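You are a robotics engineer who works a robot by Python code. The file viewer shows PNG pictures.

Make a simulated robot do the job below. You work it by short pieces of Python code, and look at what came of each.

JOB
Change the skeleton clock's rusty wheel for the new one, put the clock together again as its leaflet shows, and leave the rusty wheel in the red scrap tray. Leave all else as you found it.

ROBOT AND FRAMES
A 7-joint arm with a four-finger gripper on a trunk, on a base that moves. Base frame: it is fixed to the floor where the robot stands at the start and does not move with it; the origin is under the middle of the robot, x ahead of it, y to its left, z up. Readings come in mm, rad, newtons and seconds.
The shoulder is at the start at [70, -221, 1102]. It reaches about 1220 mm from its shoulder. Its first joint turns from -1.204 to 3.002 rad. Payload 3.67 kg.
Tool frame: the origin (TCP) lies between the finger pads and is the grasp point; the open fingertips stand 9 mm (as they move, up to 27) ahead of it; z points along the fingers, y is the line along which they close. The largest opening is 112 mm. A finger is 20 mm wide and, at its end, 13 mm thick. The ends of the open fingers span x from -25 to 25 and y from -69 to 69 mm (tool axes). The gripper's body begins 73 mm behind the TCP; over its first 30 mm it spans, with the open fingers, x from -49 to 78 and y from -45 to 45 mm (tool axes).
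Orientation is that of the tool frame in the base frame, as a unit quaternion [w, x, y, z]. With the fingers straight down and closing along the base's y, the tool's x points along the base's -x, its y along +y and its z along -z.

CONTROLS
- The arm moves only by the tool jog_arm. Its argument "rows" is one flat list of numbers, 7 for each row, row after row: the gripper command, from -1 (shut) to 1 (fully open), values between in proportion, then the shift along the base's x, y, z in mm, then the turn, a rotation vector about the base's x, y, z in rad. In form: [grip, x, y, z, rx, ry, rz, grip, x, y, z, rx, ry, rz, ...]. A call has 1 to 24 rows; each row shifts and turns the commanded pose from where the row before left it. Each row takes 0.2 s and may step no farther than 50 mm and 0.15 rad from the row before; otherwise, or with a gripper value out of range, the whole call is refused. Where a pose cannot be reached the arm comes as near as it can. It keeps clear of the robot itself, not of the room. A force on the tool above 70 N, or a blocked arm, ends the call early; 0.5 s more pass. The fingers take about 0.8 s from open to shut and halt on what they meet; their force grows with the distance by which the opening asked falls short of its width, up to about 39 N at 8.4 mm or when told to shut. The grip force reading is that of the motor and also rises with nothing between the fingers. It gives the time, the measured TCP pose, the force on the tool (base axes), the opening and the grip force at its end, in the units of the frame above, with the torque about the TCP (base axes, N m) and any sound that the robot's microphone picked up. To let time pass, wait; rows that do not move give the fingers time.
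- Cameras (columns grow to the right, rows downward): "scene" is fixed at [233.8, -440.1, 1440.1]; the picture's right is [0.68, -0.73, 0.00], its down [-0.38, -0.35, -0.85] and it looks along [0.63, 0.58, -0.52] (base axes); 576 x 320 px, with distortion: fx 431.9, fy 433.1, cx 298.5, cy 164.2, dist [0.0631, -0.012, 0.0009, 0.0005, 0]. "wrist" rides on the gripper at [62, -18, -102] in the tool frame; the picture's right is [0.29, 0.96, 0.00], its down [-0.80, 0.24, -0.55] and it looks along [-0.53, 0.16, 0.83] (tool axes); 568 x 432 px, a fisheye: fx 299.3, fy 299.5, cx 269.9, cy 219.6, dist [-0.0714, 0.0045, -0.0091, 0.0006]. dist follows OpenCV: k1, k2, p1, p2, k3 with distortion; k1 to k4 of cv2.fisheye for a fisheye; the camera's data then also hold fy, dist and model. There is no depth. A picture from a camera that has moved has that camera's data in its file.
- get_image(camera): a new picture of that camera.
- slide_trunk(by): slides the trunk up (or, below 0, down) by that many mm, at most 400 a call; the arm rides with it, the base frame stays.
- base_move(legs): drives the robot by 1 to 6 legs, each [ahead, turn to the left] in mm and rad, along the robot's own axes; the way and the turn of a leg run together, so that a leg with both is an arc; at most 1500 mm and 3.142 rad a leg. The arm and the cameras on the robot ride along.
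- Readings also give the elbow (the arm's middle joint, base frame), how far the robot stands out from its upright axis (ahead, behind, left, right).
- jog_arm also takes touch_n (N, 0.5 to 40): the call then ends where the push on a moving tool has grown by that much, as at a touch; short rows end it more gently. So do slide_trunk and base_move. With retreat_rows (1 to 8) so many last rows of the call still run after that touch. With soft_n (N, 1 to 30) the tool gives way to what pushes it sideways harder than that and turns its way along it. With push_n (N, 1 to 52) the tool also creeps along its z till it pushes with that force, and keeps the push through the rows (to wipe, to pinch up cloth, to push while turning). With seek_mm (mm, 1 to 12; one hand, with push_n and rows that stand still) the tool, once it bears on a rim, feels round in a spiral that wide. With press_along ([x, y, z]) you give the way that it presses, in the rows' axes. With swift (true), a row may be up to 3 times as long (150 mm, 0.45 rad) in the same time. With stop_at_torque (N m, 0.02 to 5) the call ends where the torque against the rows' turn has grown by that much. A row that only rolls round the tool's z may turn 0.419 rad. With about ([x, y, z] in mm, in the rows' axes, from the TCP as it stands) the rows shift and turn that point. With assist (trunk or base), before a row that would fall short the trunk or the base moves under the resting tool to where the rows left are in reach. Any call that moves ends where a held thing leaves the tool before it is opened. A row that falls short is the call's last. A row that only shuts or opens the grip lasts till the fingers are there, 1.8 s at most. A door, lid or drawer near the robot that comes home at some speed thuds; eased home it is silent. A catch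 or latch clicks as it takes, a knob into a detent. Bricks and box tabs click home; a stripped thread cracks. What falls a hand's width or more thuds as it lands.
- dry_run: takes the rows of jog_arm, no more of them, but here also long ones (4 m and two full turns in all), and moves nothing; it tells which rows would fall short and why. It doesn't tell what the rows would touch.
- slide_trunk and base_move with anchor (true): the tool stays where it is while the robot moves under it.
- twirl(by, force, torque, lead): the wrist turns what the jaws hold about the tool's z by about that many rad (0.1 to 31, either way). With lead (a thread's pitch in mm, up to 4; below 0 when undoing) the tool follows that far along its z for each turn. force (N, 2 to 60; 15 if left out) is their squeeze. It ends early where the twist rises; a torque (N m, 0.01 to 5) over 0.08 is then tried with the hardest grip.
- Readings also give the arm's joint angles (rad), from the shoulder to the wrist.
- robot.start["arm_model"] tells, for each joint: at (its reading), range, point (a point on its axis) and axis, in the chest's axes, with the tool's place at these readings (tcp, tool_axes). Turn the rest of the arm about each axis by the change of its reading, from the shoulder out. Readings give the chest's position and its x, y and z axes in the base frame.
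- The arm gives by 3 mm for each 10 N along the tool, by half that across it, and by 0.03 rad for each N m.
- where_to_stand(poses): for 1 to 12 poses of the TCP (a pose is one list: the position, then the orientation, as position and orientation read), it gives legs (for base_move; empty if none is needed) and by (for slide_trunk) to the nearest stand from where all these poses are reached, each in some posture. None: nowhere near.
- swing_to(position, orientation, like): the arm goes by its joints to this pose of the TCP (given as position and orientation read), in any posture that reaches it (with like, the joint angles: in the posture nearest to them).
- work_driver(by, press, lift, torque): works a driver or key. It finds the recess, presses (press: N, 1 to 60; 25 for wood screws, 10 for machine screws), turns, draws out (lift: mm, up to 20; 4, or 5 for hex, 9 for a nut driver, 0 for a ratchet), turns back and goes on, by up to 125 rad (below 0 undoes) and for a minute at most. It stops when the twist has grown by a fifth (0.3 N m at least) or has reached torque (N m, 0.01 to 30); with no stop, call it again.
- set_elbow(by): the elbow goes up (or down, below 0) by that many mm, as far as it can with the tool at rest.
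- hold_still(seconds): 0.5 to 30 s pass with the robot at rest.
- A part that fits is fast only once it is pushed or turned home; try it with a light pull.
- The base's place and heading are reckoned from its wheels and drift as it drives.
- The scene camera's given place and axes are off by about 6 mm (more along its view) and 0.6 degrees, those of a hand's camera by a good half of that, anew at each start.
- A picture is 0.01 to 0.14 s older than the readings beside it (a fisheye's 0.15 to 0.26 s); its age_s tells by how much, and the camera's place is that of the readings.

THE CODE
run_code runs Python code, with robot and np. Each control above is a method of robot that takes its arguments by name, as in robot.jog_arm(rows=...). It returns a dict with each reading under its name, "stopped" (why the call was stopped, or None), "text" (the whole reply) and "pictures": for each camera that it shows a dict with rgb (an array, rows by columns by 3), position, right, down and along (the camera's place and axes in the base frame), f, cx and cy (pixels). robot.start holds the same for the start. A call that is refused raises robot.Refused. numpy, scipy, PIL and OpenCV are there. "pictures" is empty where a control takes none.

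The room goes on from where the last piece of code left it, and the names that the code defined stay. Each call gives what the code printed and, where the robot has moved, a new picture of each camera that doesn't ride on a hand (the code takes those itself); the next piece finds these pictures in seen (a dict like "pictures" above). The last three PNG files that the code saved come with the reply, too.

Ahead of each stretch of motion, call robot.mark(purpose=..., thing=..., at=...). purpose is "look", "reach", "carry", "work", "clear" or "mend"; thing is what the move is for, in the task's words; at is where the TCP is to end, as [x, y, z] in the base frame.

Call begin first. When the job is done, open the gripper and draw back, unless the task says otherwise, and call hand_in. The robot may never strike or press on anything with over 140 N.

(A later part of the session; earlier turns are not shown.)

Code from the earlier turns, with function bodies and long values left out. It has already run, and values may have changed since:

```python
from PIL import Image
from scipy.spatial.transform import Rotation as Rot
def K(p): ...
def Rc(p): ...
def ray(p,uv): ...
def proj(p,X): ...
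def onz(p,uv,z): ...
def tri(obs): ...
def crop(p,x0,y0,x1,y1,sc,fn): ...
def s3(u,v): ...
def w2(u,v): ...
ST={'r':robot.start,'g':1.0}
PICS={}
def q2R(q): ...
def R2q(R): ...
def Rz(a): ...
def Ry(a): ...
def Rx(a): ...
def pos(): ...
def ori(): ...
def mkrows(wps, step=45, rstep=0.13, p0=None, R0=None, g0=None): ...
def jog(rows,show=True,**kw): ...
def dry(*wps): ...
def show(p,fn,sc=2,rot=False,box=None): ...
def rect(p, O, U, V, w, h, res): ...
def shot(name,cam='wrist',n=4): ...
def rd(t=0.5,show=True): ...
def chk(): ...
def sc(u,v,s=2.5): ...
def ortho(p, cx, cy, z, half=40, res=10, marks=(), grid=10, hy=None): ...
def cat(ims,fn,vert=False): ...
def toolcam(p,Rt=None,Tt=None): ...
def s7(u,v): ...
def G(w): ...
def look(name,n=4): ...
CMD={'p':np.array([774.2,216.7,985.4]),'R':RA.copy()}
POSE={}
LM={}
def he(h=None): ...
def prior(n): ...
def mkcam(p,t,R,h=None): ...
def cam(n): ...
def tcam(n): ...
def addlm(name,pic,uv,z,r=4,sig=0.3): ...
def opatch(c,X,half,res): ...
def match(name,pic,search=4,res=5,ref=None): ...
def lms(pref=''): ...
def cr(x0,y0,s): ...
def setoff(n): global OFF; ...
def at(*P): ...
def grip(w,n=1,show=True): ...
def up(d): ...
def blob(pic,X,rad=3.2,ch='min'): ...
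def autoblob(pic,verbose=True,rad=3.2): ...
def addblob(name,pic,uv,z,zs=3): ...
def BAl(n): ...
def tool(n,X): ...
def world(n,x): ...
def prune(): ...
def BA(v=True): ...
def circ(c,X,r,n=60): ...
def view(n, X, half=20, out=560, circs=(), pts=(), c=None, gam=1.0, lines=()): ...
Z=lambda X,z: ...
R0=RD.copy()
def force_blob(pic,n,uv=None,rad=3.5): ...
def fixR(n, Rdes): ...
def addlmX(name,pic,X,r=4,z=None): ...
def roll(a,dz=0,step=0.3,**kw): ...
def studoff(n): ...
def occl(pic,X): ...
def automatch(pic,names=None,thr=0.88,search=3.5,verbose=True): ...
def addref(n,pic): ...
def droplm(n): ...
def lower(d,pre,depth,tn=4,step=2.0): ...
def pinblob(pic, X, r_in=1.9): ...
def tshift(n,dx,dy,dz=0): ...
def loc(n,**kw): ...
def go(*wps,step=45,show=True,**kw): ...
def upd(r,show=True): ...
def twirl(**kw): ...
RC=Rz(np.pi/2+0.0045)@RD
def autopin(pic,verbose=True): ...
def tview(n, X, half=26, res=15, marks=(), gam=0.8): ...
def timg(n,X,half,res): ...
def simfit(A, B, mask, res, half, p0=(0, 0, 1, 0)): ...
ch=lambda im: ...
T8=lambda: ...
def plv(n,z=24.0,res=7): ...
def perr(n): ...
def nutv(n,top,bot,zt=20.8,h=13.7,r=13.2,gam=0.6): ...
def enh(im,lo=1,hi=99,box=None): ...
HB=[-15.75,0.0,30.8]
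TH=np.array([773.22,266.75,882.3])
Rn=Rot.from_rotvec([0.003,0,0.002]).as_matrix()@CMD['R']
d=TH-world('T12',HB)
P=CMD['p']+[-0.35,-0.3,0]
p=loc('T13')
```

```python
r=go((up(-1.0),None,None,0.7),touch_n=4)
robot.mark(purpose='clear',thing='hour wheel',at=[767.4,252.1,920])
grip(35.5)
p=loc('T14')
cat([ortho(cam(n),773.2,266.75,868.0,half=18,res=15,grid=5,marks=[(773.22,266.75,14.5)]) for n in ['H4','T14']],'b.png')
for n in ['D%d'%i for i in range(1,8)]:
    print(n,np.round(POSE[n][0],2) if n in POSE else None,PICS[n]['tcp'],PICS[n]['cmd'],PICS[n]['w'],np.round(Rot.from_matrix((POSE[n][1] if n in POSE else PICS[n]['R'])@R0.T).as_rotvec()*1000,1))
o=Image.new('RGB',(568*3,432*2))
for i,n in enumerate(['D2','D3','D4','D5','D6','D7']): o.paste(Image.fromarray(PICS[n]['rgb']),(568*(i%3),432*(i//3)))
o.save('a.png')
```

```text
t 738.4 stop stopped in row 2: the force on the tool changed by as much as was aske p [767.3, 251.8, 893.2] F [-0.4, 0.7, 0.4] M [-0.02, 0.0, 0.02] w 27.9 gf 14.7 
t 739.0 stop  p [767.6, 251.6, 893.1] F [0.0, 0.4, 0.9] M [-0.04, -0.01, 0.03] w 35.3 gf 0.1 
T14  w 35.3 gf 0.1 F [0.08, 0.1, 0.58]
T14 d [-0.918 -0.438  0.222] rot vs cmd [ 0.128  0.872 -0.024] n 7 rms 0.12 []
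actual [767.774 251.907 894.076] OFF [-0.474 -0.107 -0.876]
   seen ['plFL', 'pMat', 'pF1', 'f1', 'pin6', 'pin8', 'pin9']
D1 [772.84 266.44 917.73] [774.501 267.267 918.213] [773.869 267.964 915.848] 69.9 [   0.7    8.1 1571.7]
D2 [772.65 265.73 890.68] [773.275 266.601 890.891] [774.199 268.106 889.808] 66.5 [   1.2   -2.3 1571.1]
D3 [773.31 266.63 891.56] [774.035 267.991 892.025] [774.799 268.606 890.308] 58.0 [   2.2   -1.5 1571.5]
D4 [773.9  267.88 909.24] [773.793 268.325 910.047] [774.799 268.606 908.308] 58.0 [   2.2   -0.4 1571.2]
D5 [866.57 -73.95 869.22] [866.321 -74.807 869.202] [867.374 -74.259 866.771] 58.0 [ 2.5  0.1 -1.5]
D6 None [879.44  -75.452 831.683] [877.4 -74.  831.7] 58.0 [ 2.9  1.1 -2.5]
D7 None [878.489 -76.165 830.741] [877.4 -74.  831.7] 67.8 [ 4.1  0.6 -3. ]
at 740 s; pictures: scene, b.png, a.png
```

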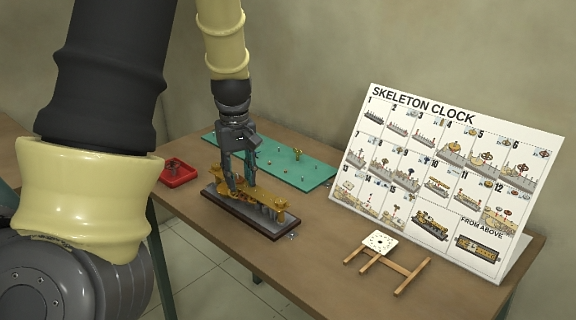

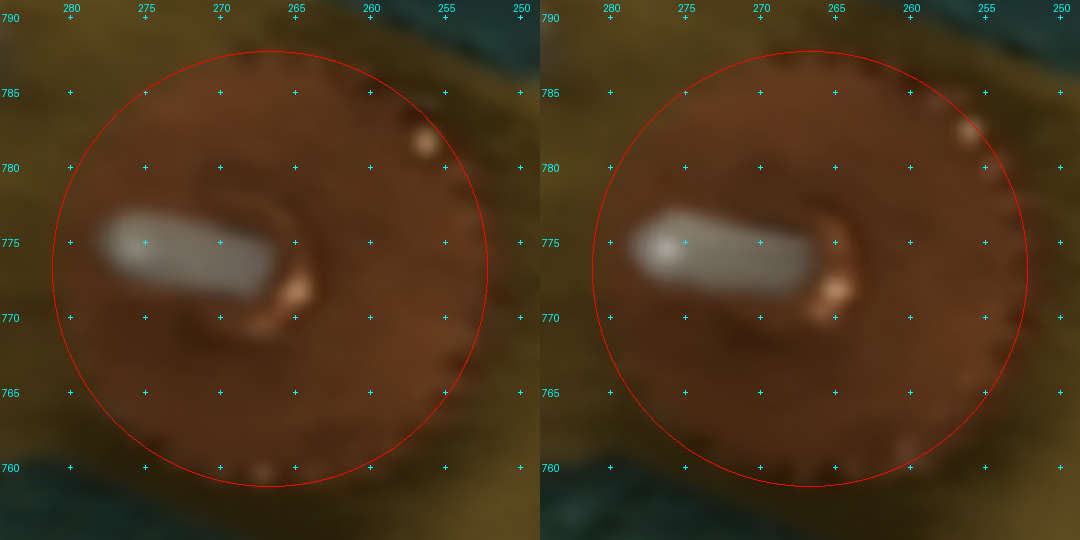

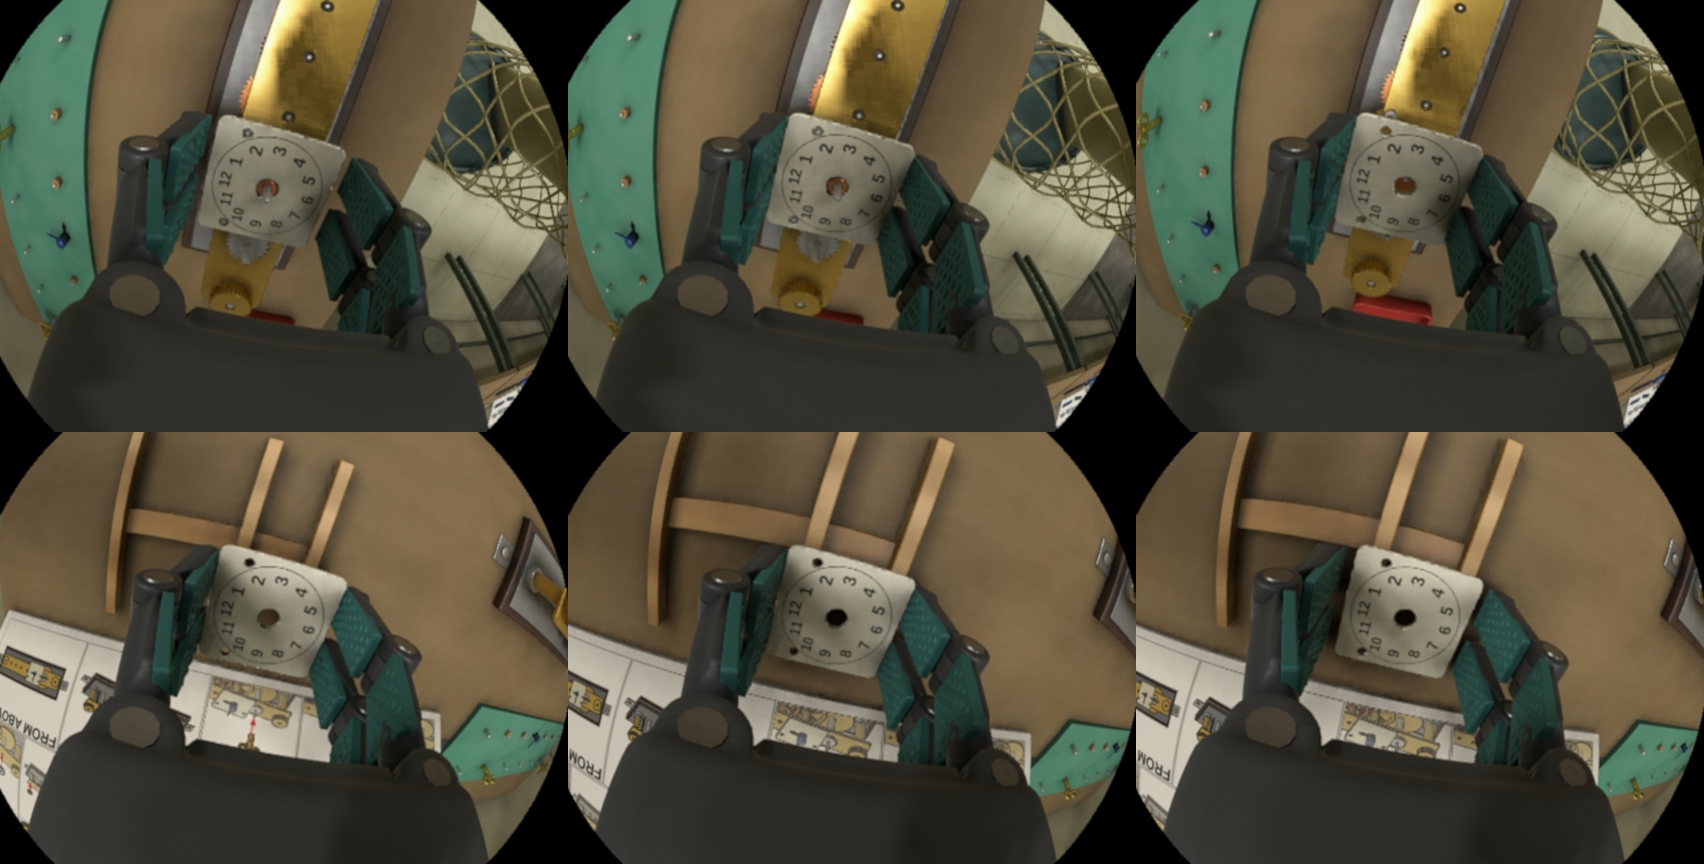

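```python
P=CMD['p'].copy()
go((P+[0,0,10],None,None,10),(P+[0,0,30],None,None,20))
robot.mark(purpose='reach',thing='dial',at=[878.5,-75.5,831])
go((np.array([780,215,928.]),Rz(1.05)@R0,G(68),40),(np.array([865,-45,905.]),Rz(0.1)@R0,None,45),(np.array([877.6,-74.6,870.]),R0,None,25),(np.array([877.6,-74.6,846.]),None,None,12))
p=look('F1'); show(p,'a.png',sc=2)
cat([ortho(PICS[n],878,-75.5,811,half=38,res=8,grid=10) for n in ['D7','F1']],'b.png')
```

```text
t 740.4 stop  p [765.7, 251.9, 923.7] F [0.5, 0.0, -0.1] M [-0.01, 0.0, -0.01] w 35.3 gf 0.1 
t 743.4 stop  p [878.5, -74.4, 844.6] F [-0.4, 0.0, 0.2] M [-0.02, -0.02, 0.02] w 68.2 gf 0.1 
F1 read [877.5 -73.8 845.5] cam [878.475 -75.398 846.058] cmd [877.6 -74.6 846. ] w 68.2 gf 0.0 F [-0.1, 0.16, -0.23] dR [-0.002  0.     0.006] [-0.001  0.002  0.007]
at 744 s; pictures: scene, a.png, b.png
```

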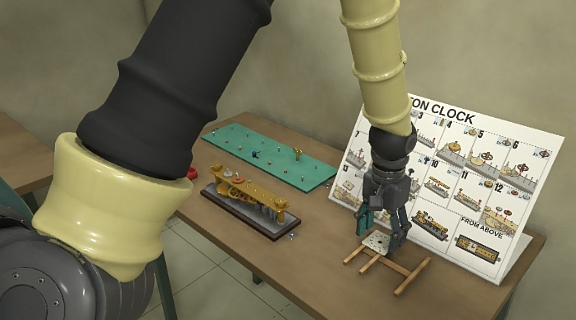

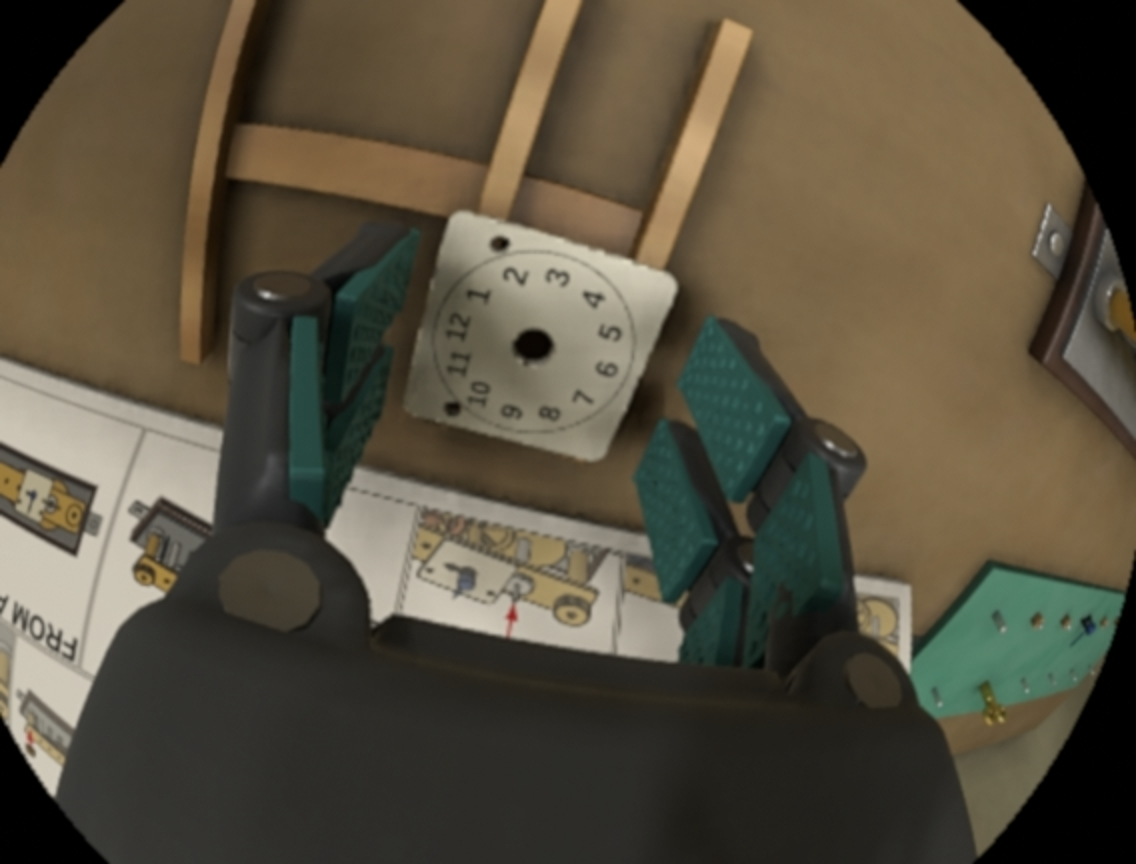

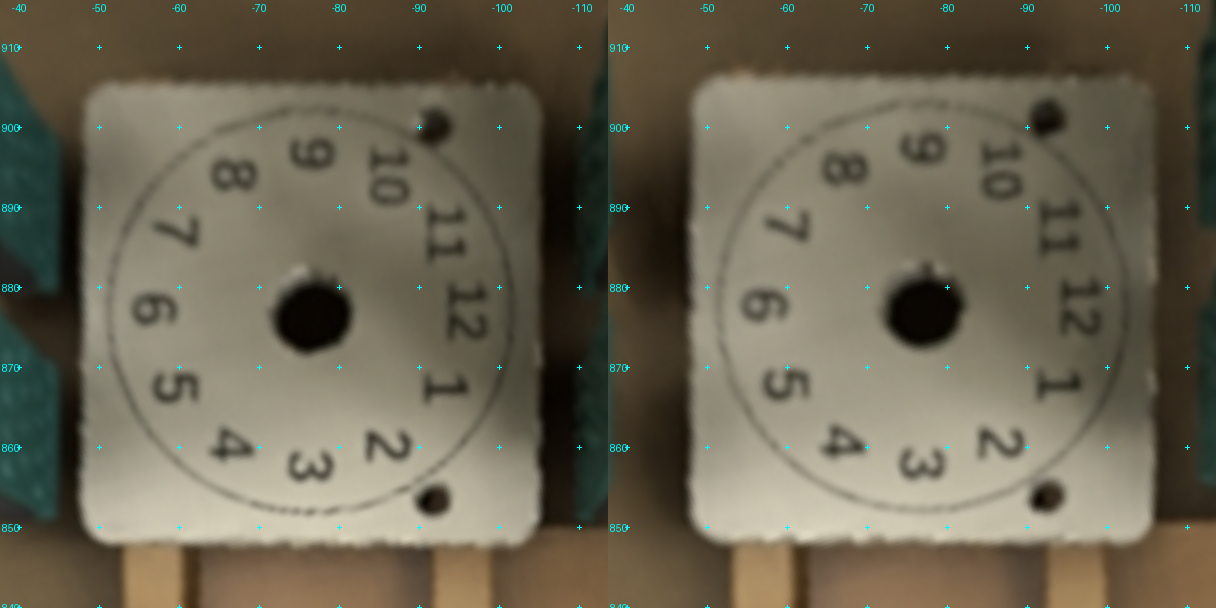

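```python
P=CMD['p'].copy(); Rn=Rz(-0.004)@CMD['R']
go((P+[-0.1,-1.1,-9],Rn,None,9),(P+[-0.1,-1.1,-14.6],None,None,3),touch_n=5)
grip(53.5)
p=look('F2')
cat([tview(n,[0,0,20],half=34,res=8,marks=[(0,0,5.2),(23.5,-15.4,2),(-23.3,-15.4,2)]) for n in ['D3','D5','F2']],'b.png')
```

```text
t 745.1 stop  p [877.0, -75.1, 831.0] F [0.3, 0.7, 0.7] M [-0.01, -0.01, -0.02] w 68.2 gf 0.1 
t 745.6 stop  p [877.4, -75.4, 831.5] F [-0.4, -1.0, 0.3] M [-0.01, 0.0, 0.02] w 58.2 gf 17.7 
F2 read [877.3 -75.4 831.5] cam [878.881 -74.955 831.022] cmd [877.5 -75.7 831.4] w 58.2 gf 17.2 F [-0.28, -0.19, -0.18] dR [0.    0.    0.002] [-0.001  0.003  0.001]
at 746 s; pictures: scene, b.png
```

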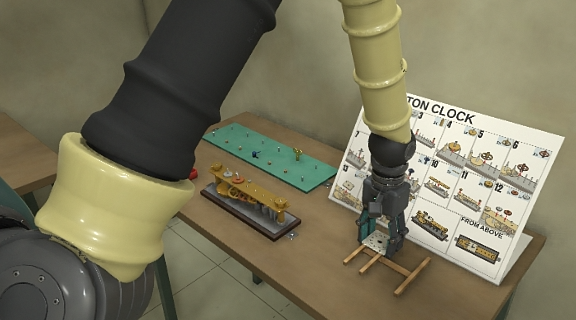

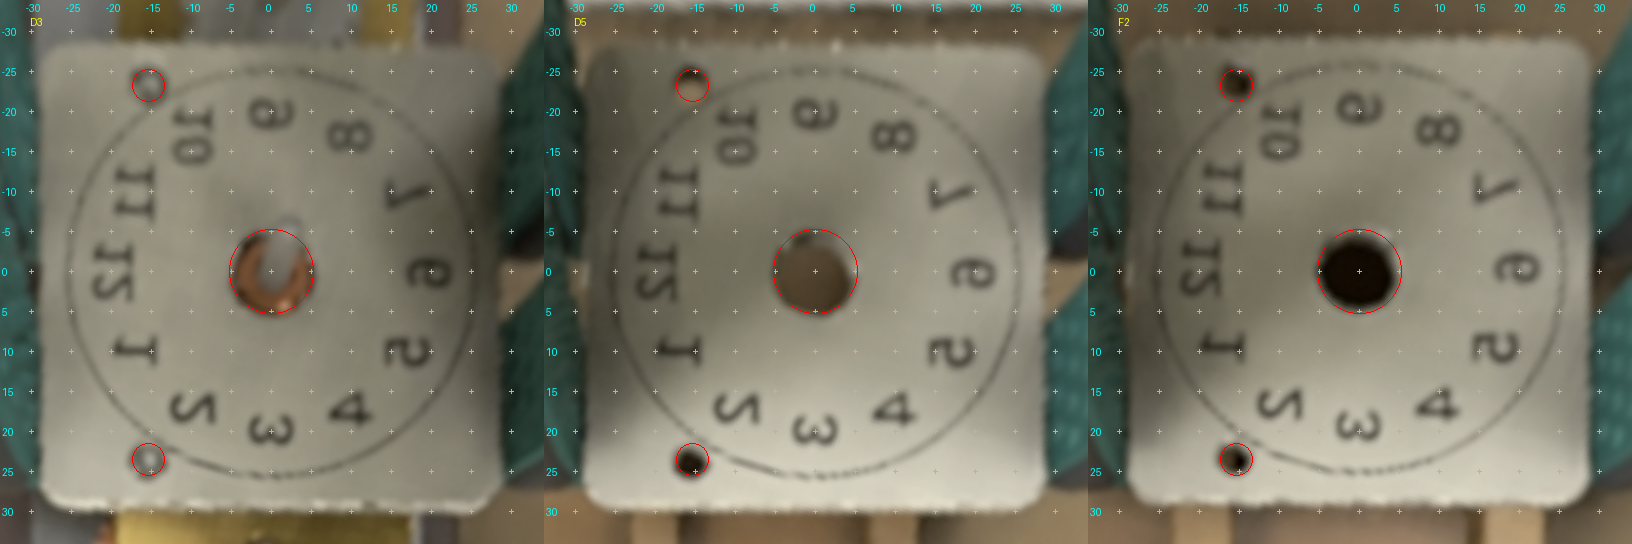

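```python
robot.mark(purpose='carry',thing='dial',at=[773.2,266.2,891.5])
P=CMD['p'].copy()
go((P+[0,0,8],None,None,8),(P+[0,0,40],None,None,25),(np.array([860,-25,912.]),Rz(0.25)@R0,None,40),(np.array([783,232,926.]),Rz(1.5)@R0,None,45),(np.array([773.2,266.2,920.]),RC,None,18),(np.array([773.2,266.2,911.]),None,None,9))
p=loc('F3'); show(p,'a.png',sc=2)
def dv(n): 
    m=[(0,0,0)]
    im=tview(n,[0,0,20],half=32,res=9,marks=[(-0.35,-0.1,5.2),(23.3,-15.5,2),(-23.7,-15.4,2)]); return im
cat([dv('D4'),dv('F3')],'b.png')
DH1=[23.3,-15.5,22];DH2=[-23.7,-15.4,22]
def derr(n):
    a=np.array([788.75,243.0,873])-world(n,DH1); b=np.array([788.55,289.9,873])-world(n,DH2); print(a,b,np.array([773.22,266.75,882.3])-world(n,[-0.35,-0.1,22])); return (a+b)/2,(a[0]-b[0])/47
print(derr('F3'))
```

```text
t 750.4 stop  p [771.3, 266.4, 910.3] F [-0.4, -1.0, -1.7] M [-0.02, 0.0, -0.05] w 58.2 gf 18.1 
F3  w 58.2 gf 17.4 F [-0.23, 0.06, -0.57]
F3 d [-0.293  0.156 -0.338] rot vs cmd [-3.439  3.2    2.752] n 6 rms 0.10 []
actual [771.614 266.913 910.317] OFF [ 1.586 -0.713  0.683]
   seen ['plNL', 'f4', 'nutL', 'pin6', 'pin8', 'pin9']
[  1.538  -0.65  -15.347] [  1.779  -0.748 -15.186] [ 1.579 -0.438 -6.016]
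(array([  1.658,  -0.699, -15.267]), np.float64(-0.005129599828773705))
at 751 s; pictures: scene, a.png, b.png
```

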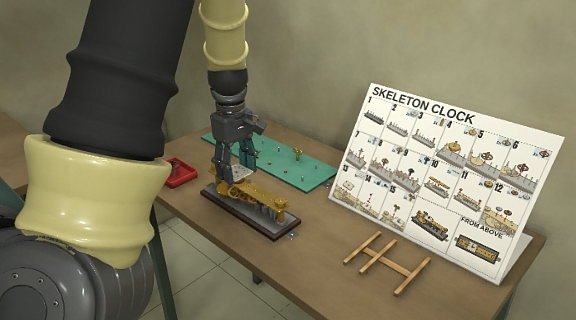

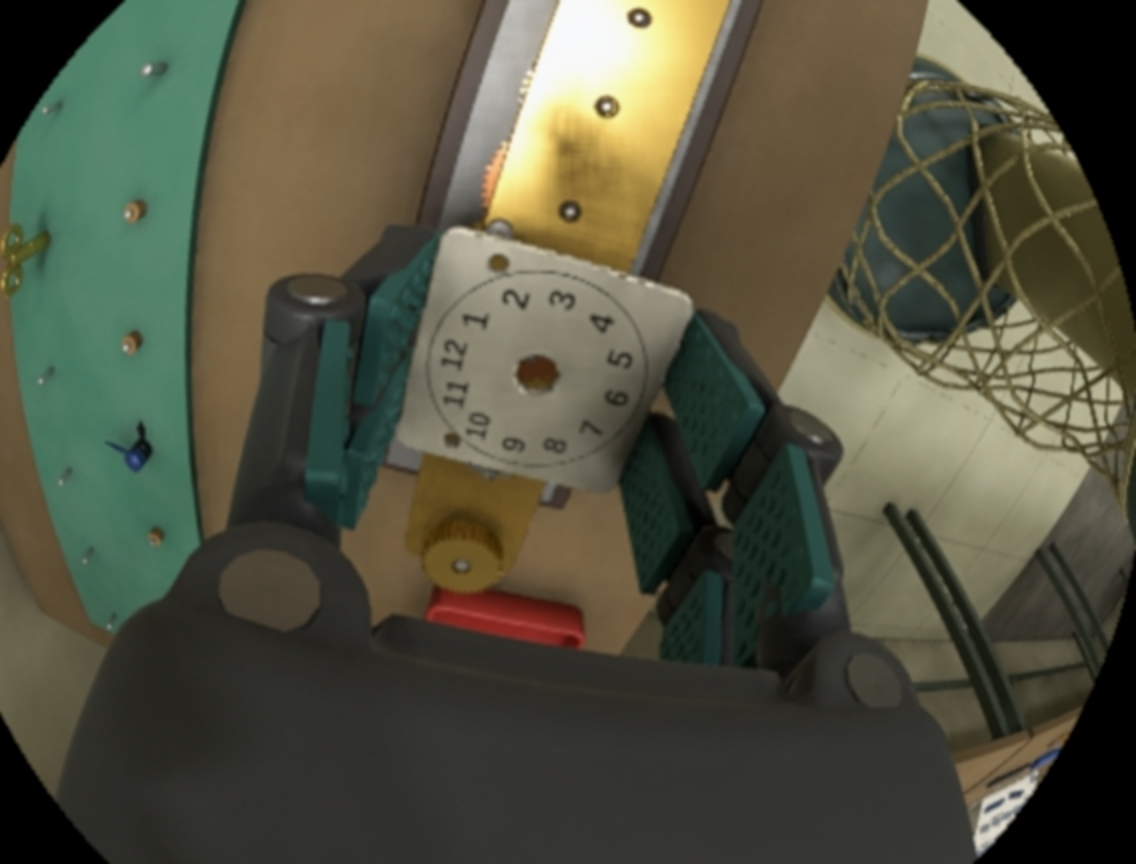

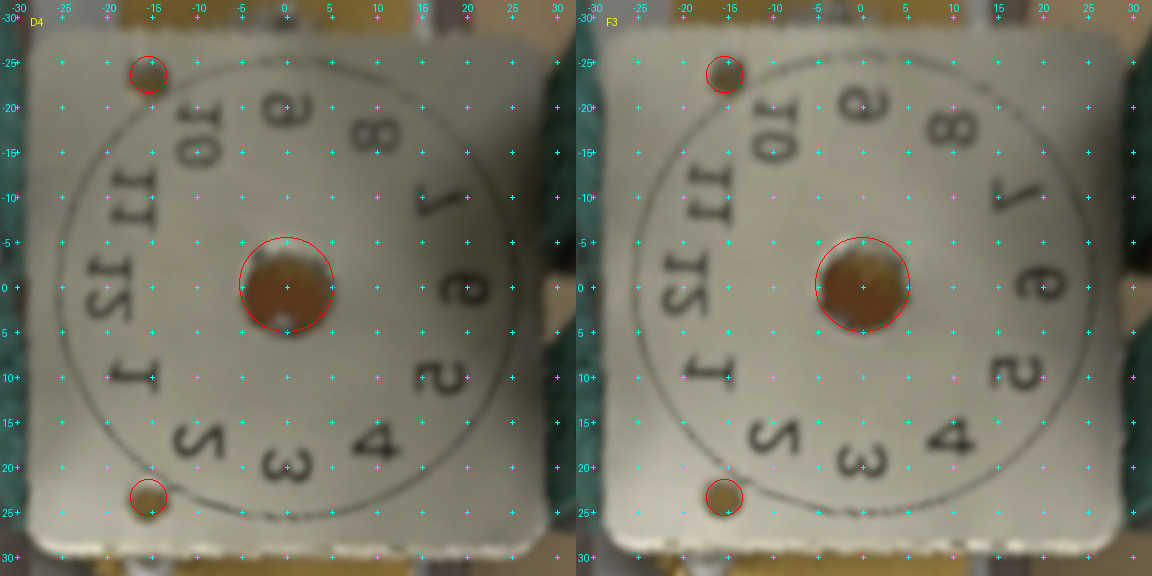

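```python
P=CMD['p']+[1.35,-0.55,0]; Rn=Rot.from_rotvec([0.002,0,-0.003]).as_matrix()@CMD['R']
r=go((P+[0,0,-4],Rn,None,4),(P+[0,0,-12.7],None,None,3),touch_n=4)
p=loc('F4'); print(derr('F4'))
cat([dv('D3'),dv('F4')],'b.png')
```

```text
t 752.2 stop  p [774.0, 266.6, 898.5] F [-0.6, 0.8, 0.6] M [0.0, -0.01, -0.01] w 58.2 gf 17.2 
F4  w 58.2 gf 17.7 F [-0.19, 0.05, -0.47]
F4 d [ 0.008 -0.459  0.212] rot vs cmd [-5.253  2.808  5.538] n 6 rms 0.23 []
actual [773.708 266.436 898.205] OFF [ 0.842 -0.786  0.095]
   seen ['plNL', 'plFL', 'f4', 'nutL', 'pin6', 'pin8']
[-0.56  -0.174 -3.237] [-0.329 -0.272 -3.085] [-0.524  0.035  6.097]
(array([-0.444, -0.223, -3.161]), np.float64(-0.004912439562270052))
at 753 s; pictures: scene, b.png
```

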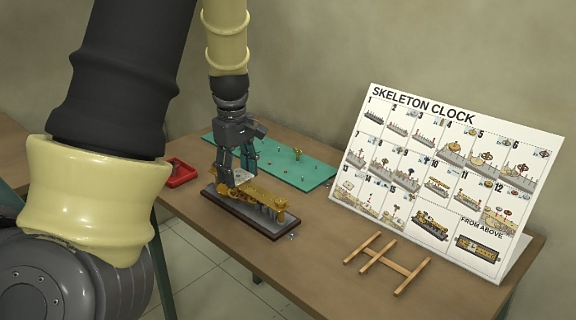

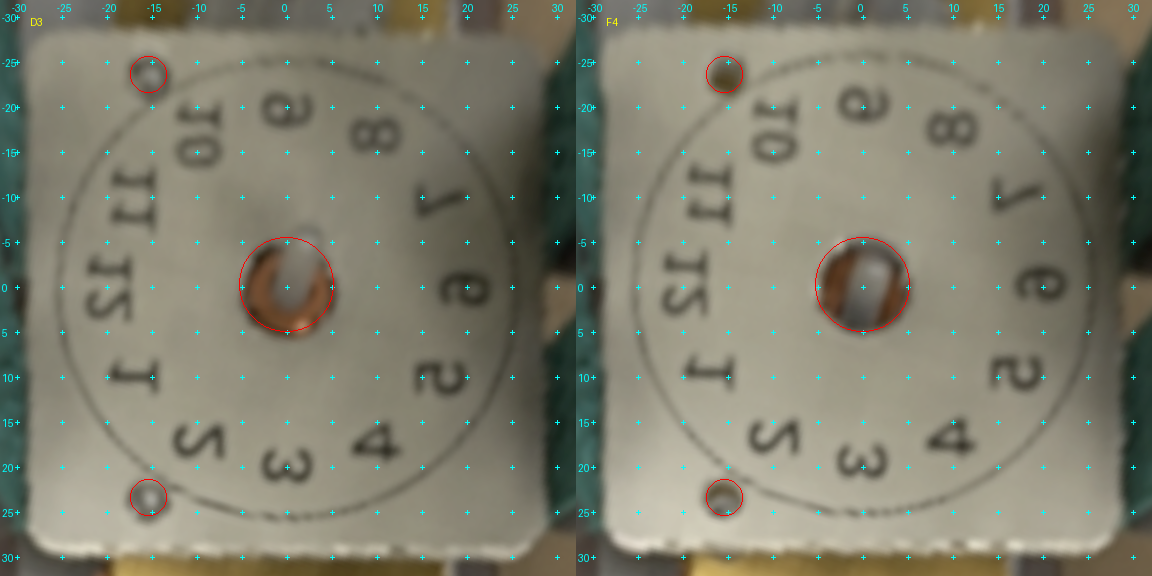

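```python
P=CMD['p']+[-0.35,-0.15,0]; Rn=Rot.from_rotvec([0.001,0,-0.002]).as_matrix()@CMD['R']
r=go((P+[0,0,-1.5],Rn,None,2),(P+[0,0,-8.5],None,None,1.2),touch_n=4.5)
p=loc('F5'); print(derr('F5'),ST['r']['moment'])
cat([dv('D3'),dv('F5')],'b.png')
```

```text
t 754.6 stop stopped in row 7: the force on the tool changed by as much as was aske p [772.7, 266.4, 892.0] F [-0.3, -0.7, 0.7] M [0.01, 0.03, 0.0] w 58.2 gf 18.2 
F5  w 58.2 gf 17.9 F [-0.88, 0.67, 0.62]
F5 d [ 0.832 -0.651 -0.362] rot vs cmd [ 1.087 -0.799 -1.864] n 5 rms 0.09 []
actual [773.77  266.01  891.817] OFF [-1.07   0.39   0.183]
   seen ['plFL', 'f4', 'nutL', 'pin6', 'pin8']
[-0.598  0.257  3.163] [-0.387  0.159  3.31 ] [-0.572  0.459 12.484]
(array([-0.492,  0.208,  3.237]), np.float64(-0.004501151274463697)) [-0.02, -0.01, 0.0]
at 755 s; pictures: scene, b.png
```

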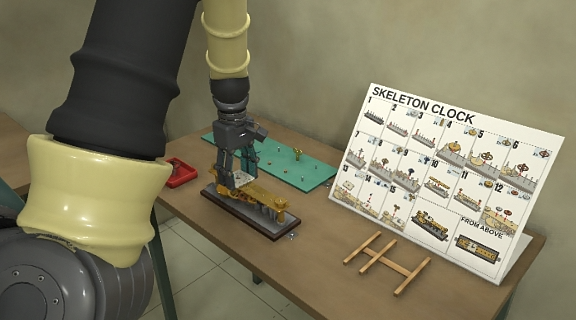

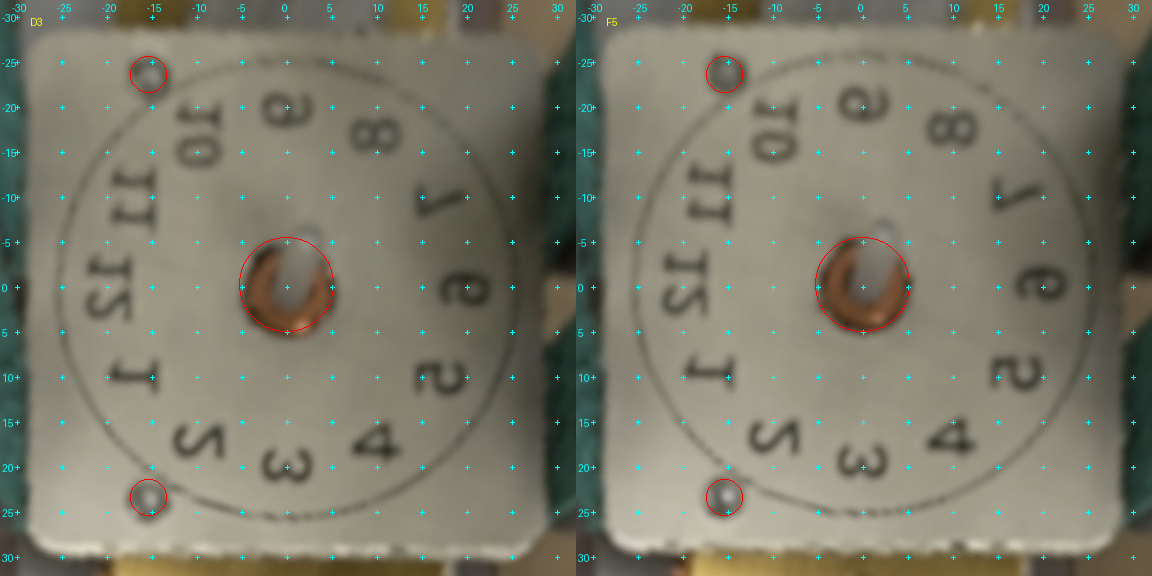

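```python
print(r['text'][-300:])
robot.mark(purpose='work',thing='dial',at=[773.4,266.1,891.4])
r=go((CMD['p']+[-0.2,0.1,-1.6],None,None,0.8),touch_n=6); print([k for k in r if k not in ('text','pictures')], r.get('sound'))
robot.mark(purpose='clear',thing='dial',at=[773.4,266.1,920])
grip(66.5)
for k in LM:
    if k[0]=='d' and k[1].isdigit(): LM[k]['on']=False
p=loc('F6')
cat([ortho(cam(n),773.2,266.75,871.6,half=33,res=9,grid=10,marks=[(773.22,266.75,25.4)]) for n in ['D2','F6']],'b.png')
```

```text
, 280.0, 300.0, 378.0]
chest position: [126.2, 89.0, 1101.0]
chest axes: [[0.8157, 0.5785, -0.0001], [-0.5785, 0.8157, 0.0002], [0.0002, -0.0002, 1.0]]
stopped in row 7: the force on the tool changed by as much as was asked; the commanded pose now lies on the row's line, as far along as the tool got
t 755.9 stop  p [772.5, 266.9, 892.0] F [0.9, 0.3, 3.4] M [0.0, -0.05, 0.0] w 58.2 gf 17.2 
['stopped', 'time_s', 'position', 'orientation', 'wrist_force', 'moment', 'grip_width', 'grip_force', 'joint angles', 'elbow', "joints allow a turn about the tool's z of", 'trunk travel left (down, up)', 'robot x, y, heading', 'stands out', 'chest position', 'chest axes'] None
t 756.9 stop  p [773.3, 266.1, 890.6] F [0.6, 0.6, -0.5] M [-0.02, 0.01, 0.0] w 66.9 gf 0.1 
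F6  w 66.9 gf 0.0 F [0.29, 0.06, -0.18]
F6 d [-0.234  0.057 -0.024] rot vs cmd [ 8.111  2.684 -2.995] n 4 rms 0.06 []
actual [773.409 266.363 890.491] OFF [-0.909  0.137 -0.091]
   seen ['plFL', 'nutL', 'pin6', 'pin8']
at 757 s; pictures: scene, b.png
```

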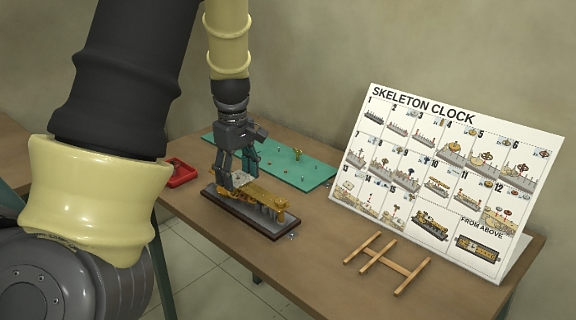

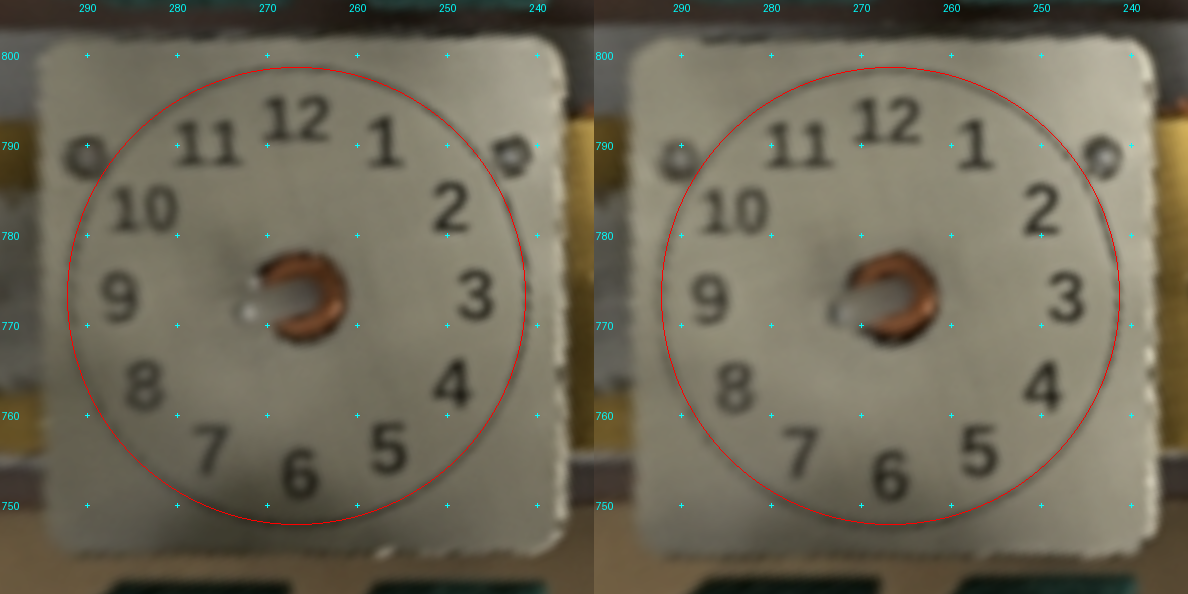

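```python
for n in ['M%d'%i for i in range(1,10)]+['K%d'%i for i in range(1,9)]:
    print(n,np.round(POSE[n][0],2) if n in POSE else None,PICS[n]['w'],np.round(Rot.from_matrix((POSE[n][1] if n in POSE else PICS[n]['R'])@R0.T).as_rotvec()*1000,1))
o=Image.new('RGB',(560*3,560*2))
for i,n in enumerate(['M3','M4','M5','M7','M8','M9']):
    t,R=POSE[n] if n in POSE else prior(n)
    o.paste(view(n,t+R@[15.7,0,26],half=22,out=560,gam=0.6),(560*(i%3),560*(i//3)))
o.save('a.png')
import os; print([f for f in os.listdir('.')][:80])
```

```text
M1 [787.59 266.99 921.85] 25.5 [-2.4 -5.8 -0.9]
M2 [789.06 266.63 904.85] 11.8 [-3.9 -3.2  1.1]
M3 [788.29 267.97 919.33] 11.8 [-2.5 -2.6  0.6]
M4 [960.45 402.44 875.78] 11.8 [-2.3 -3.4 -0.3]
M5 [956.51 401.98 856.25] 11.8 [-3.  -3.8 -0.3]
M6 [958.21 402.49 850.4 ] 11.8 [-2.3 -4.1 -0.1]
M7 [958.56 402.39 839.5 ] 11.8 [-2.9 -1.9 -0.9]
M8 [958.66 402.63 839.63] 23.6 [-2.8 -1.7 -0.9]
M9 [957.89 401.74 869.27] 43.8 [-2.  -0.9 -0.6]
K1 [773.57 298.13 944.57] 36.4 [   0.2    2.9 1568.3]
K2 [773.37 304.22 917.56] 24.5 [   1.     3.4 1568. ]
K3 None 3.2 [  -0.4    3.2 1567.7]
K4 [859.65 331.53 945.95] 3.2 [  -1.     2.7 1568.1]
K5 [1012.76  296.11  873.41] 3.2 [  -0.4    3.5 1568.8]
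K6 [1013.49  297.09  867.18] 3.2 [   1.3    2.8 1568.5]
K7 [1012.61  297.05  853.71] 3.2 [   2.9    2.5 1568.3]
K8 [1013.2   296.9   853.23] 23.8 [   2.6    3.8 1568.8]
['now.json', '.link', 'w2.png', 'L3.png', '.new', 'a.png', '.mark', 'L1.png', 's.png', 'w.png', '.shown', 'pics.pkl', 'printed.txt', 'pics', 'w3.png', 'w1.png', 'L2.png', 'b.png']
at 757 s; pictures: a.png
```

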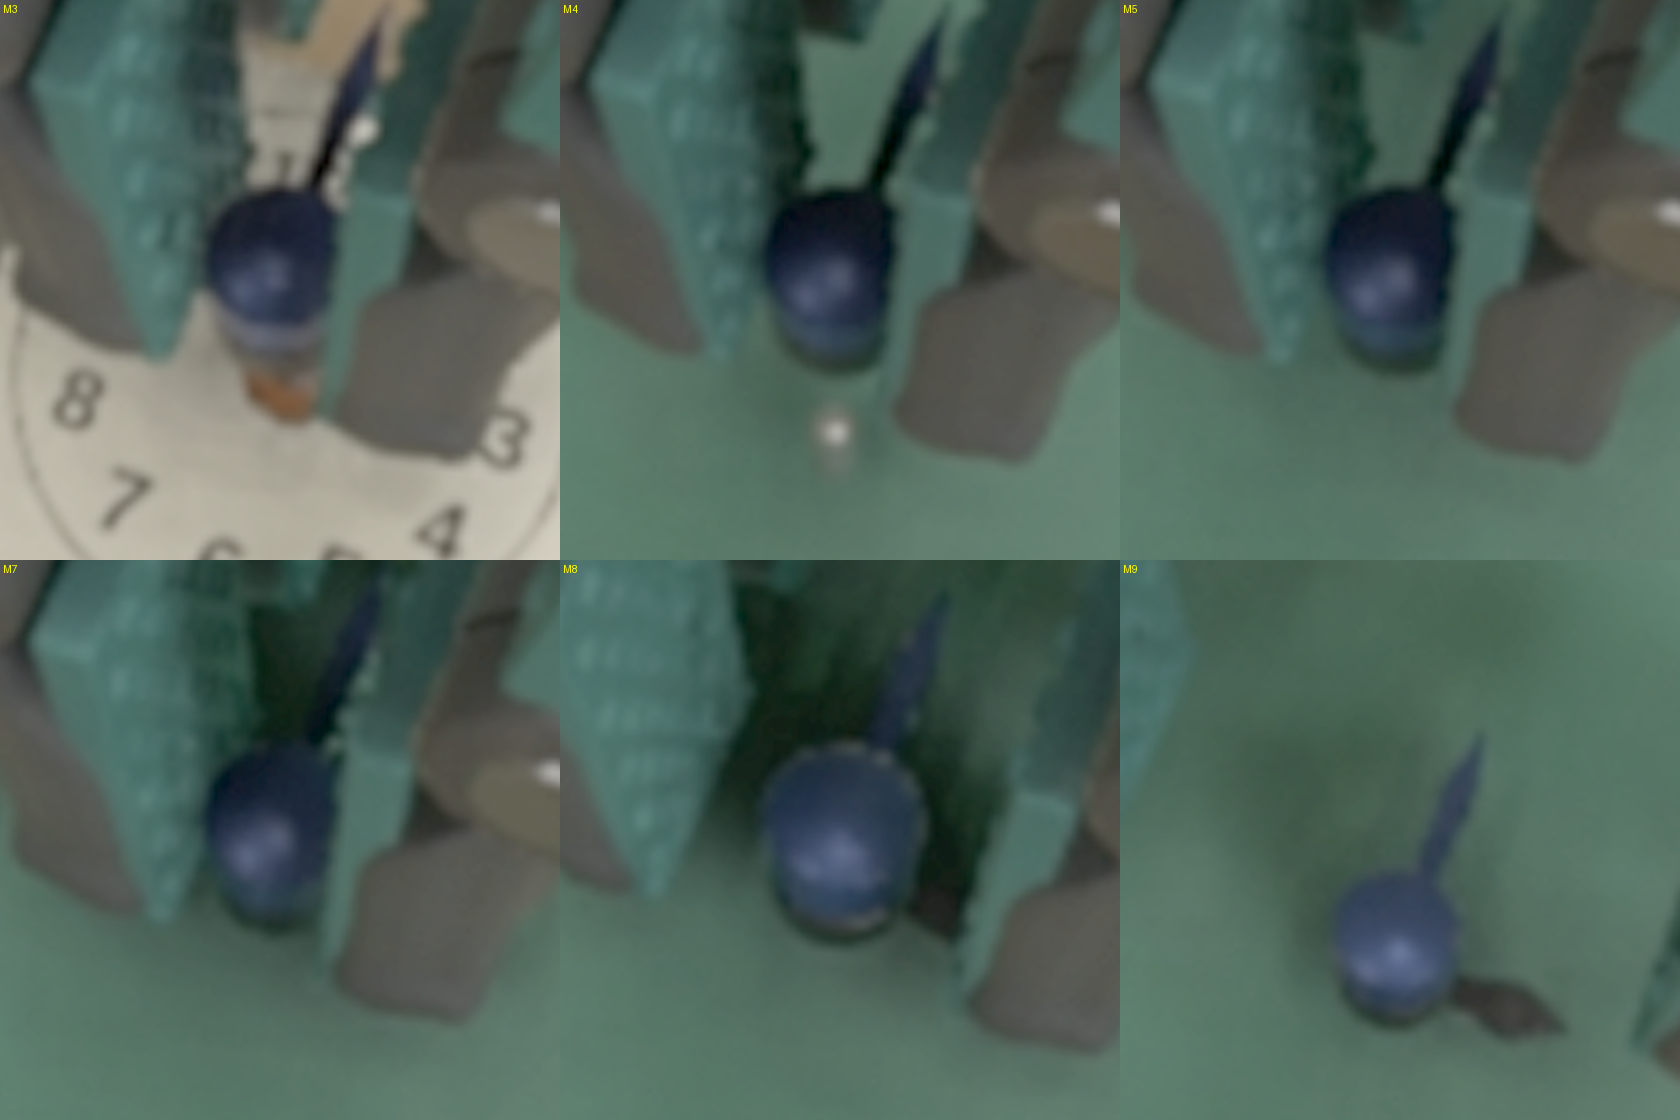

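```python
for k in LM:
    if k[0]=='d' and k[1].isdigit(): LM[k]['on']=True
for k in ['n2','n3','n1','n7','f3']: LM[k]['on']=True
P=CMD['p'].copy()
go((P+[0,0,10],None,None,10),(P+[0,0,31],None,None,21))
robot.mark(purpose='reach',thing='hour and minute hands',at=[958.6,402.4,839.5])
go((np.array([800,286,926.]),Rz(1.35)@R0,G(23),35),(np.array([935,386,900.]),Rz(0.12)@R0,None,45),(np.array([959.0,402.2,872.]),R0,None,22),(np.array([959.0,402.2,852.]),None,None,10))
p=loc('G1'); show(p,'a.png',sc=2)
HS=world('M8',[15.7,0,21]); print(HS); c=tool('G1',HS); print(c)
cat([tview('G1',c,half=18,res=15,marks=[(c[0],c[1],6.1)],gam=0.6),tview('M8',[15.7,0,21],half=18,res=15,marks=[(15.7,0,6.1)],gam=0.6),tview('M7',[15.7,0,21],half=18,res=15,marks=[(15.7,0,6.1)],gam=0.6)],'b.png')
```

```text
t 758.3 stop  p [771.4, 265.8, 922.2] F [1.0, 0.4, 0.0] M [-0.02, -0.02, 0.01] w 66.9 gf 0.0 
t 761.9 stop  p [959.7, 402.3, 852.9] F [0.2, 0.3, 0.1] M [0.0, 0.02, -0.01] w 22.8 gf 0.1 
G1  w 22.8 gf 0.1 F [-0.07, 0.13, 0.29]
G1 d [ 0.099 -0.154  0.042] rot vs cmd [ -1.236 -10.969  -9.175] n 7 rms 0.16 []
actual [959.821 401.787 852.934] OFF [-0.821  0.413 -0.934]
   seen ['matNL', 'n2', 'n3', 'n5', 'f1', 'n6', 'n7']
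[942.993 402.575 818.611]
[17.21   0.674 34.135]
at 762 s; pictures: scene, a.png, b.png
```

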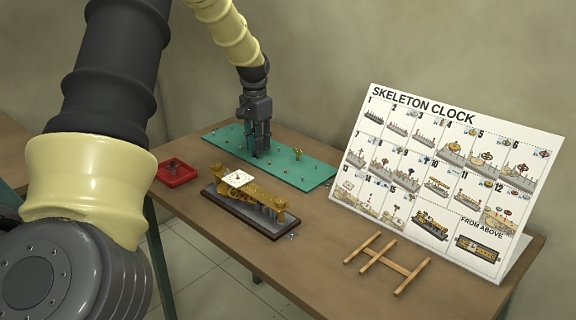

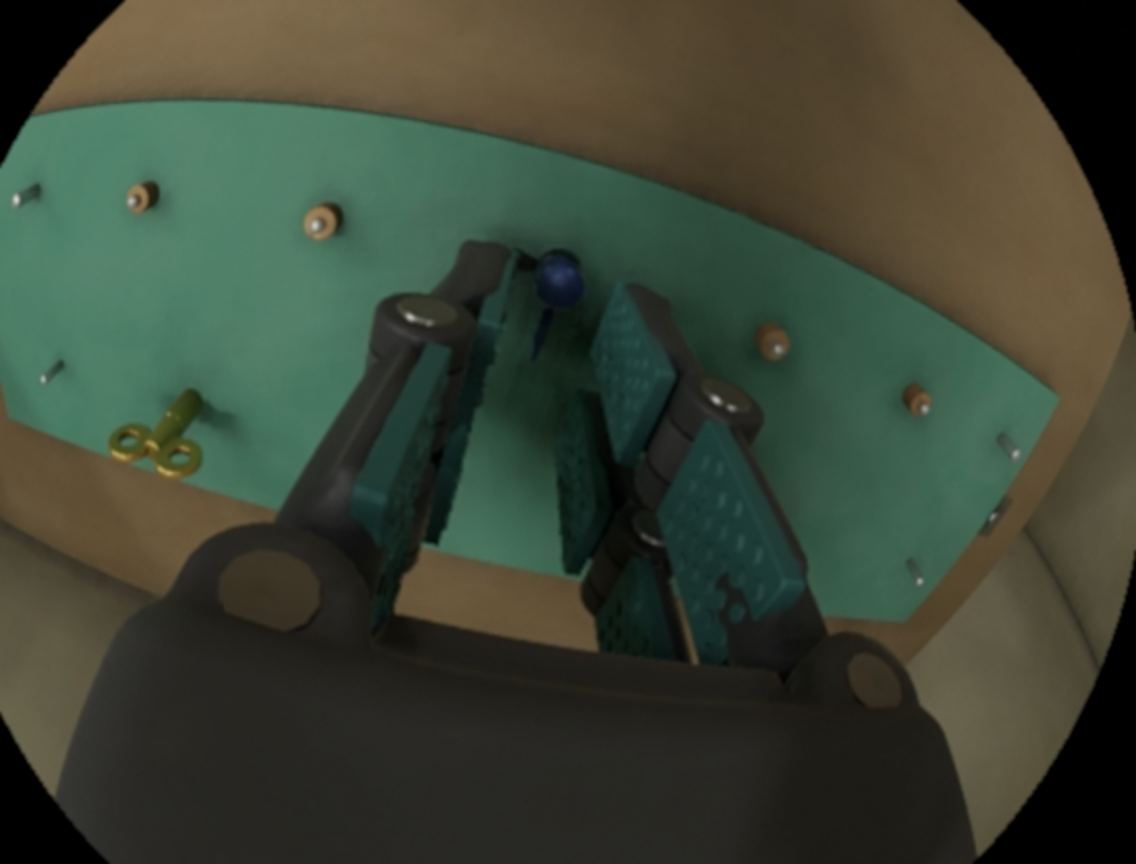

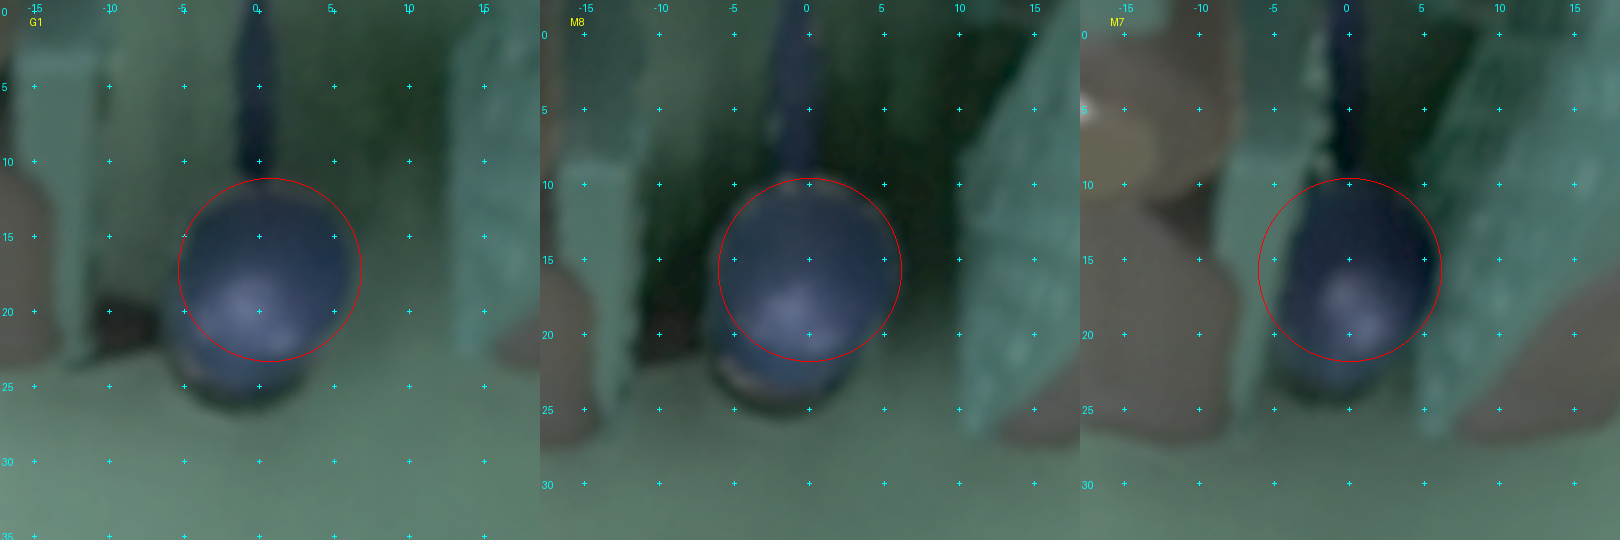

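```python
LM['pHand']['on']=False
P=CMD['p']+[-0.9,0.45,0]; Rn=Rot.from_rotvec([0,0.006,0.005]).as_matrix()@CMD['R']
go((P+[0,0,-7],Rn,None,7),(P+[0,0,-13.5],None,None,2.5),touch_n=3.5)
p=loc('G2'); c=tool('G2',[942.9,402.3,818.6]); print(c)
cat([tview('G2',c,half=18,res=15,marks=[(c[0],c[1],6.1)],gam=0.6),tview('M8',[15.7,0,21],half=18,res=15,marks=[(15.7,0,6.1)],gam=0.6)],'b.png')
```

```text
t 763.7 stop  p [958.3, 402.4, 838.2] F [0.1, 0.1, -0.6] M [0.01, 0.01, 0.0] w 22.8 gf 0.0 
G2  w 22.8 gf 0.0 F [-0.25, -0.1, -0.04]
G2 d [ 0.484  0.643 -0.242] rot vs cmd [-1.668 -3.594 -5.833] n 7 rms 0.08 []
actual [958.969 401.946 838.913] OFF [-0.869  0.704 -0.413]
   seen ['matNL', 'n2', 'n3', 'n5', 'f1', 'n6', 'n7']
[16.02   0.374 20.351]
at 764 s; pictures: scene, b.png
```

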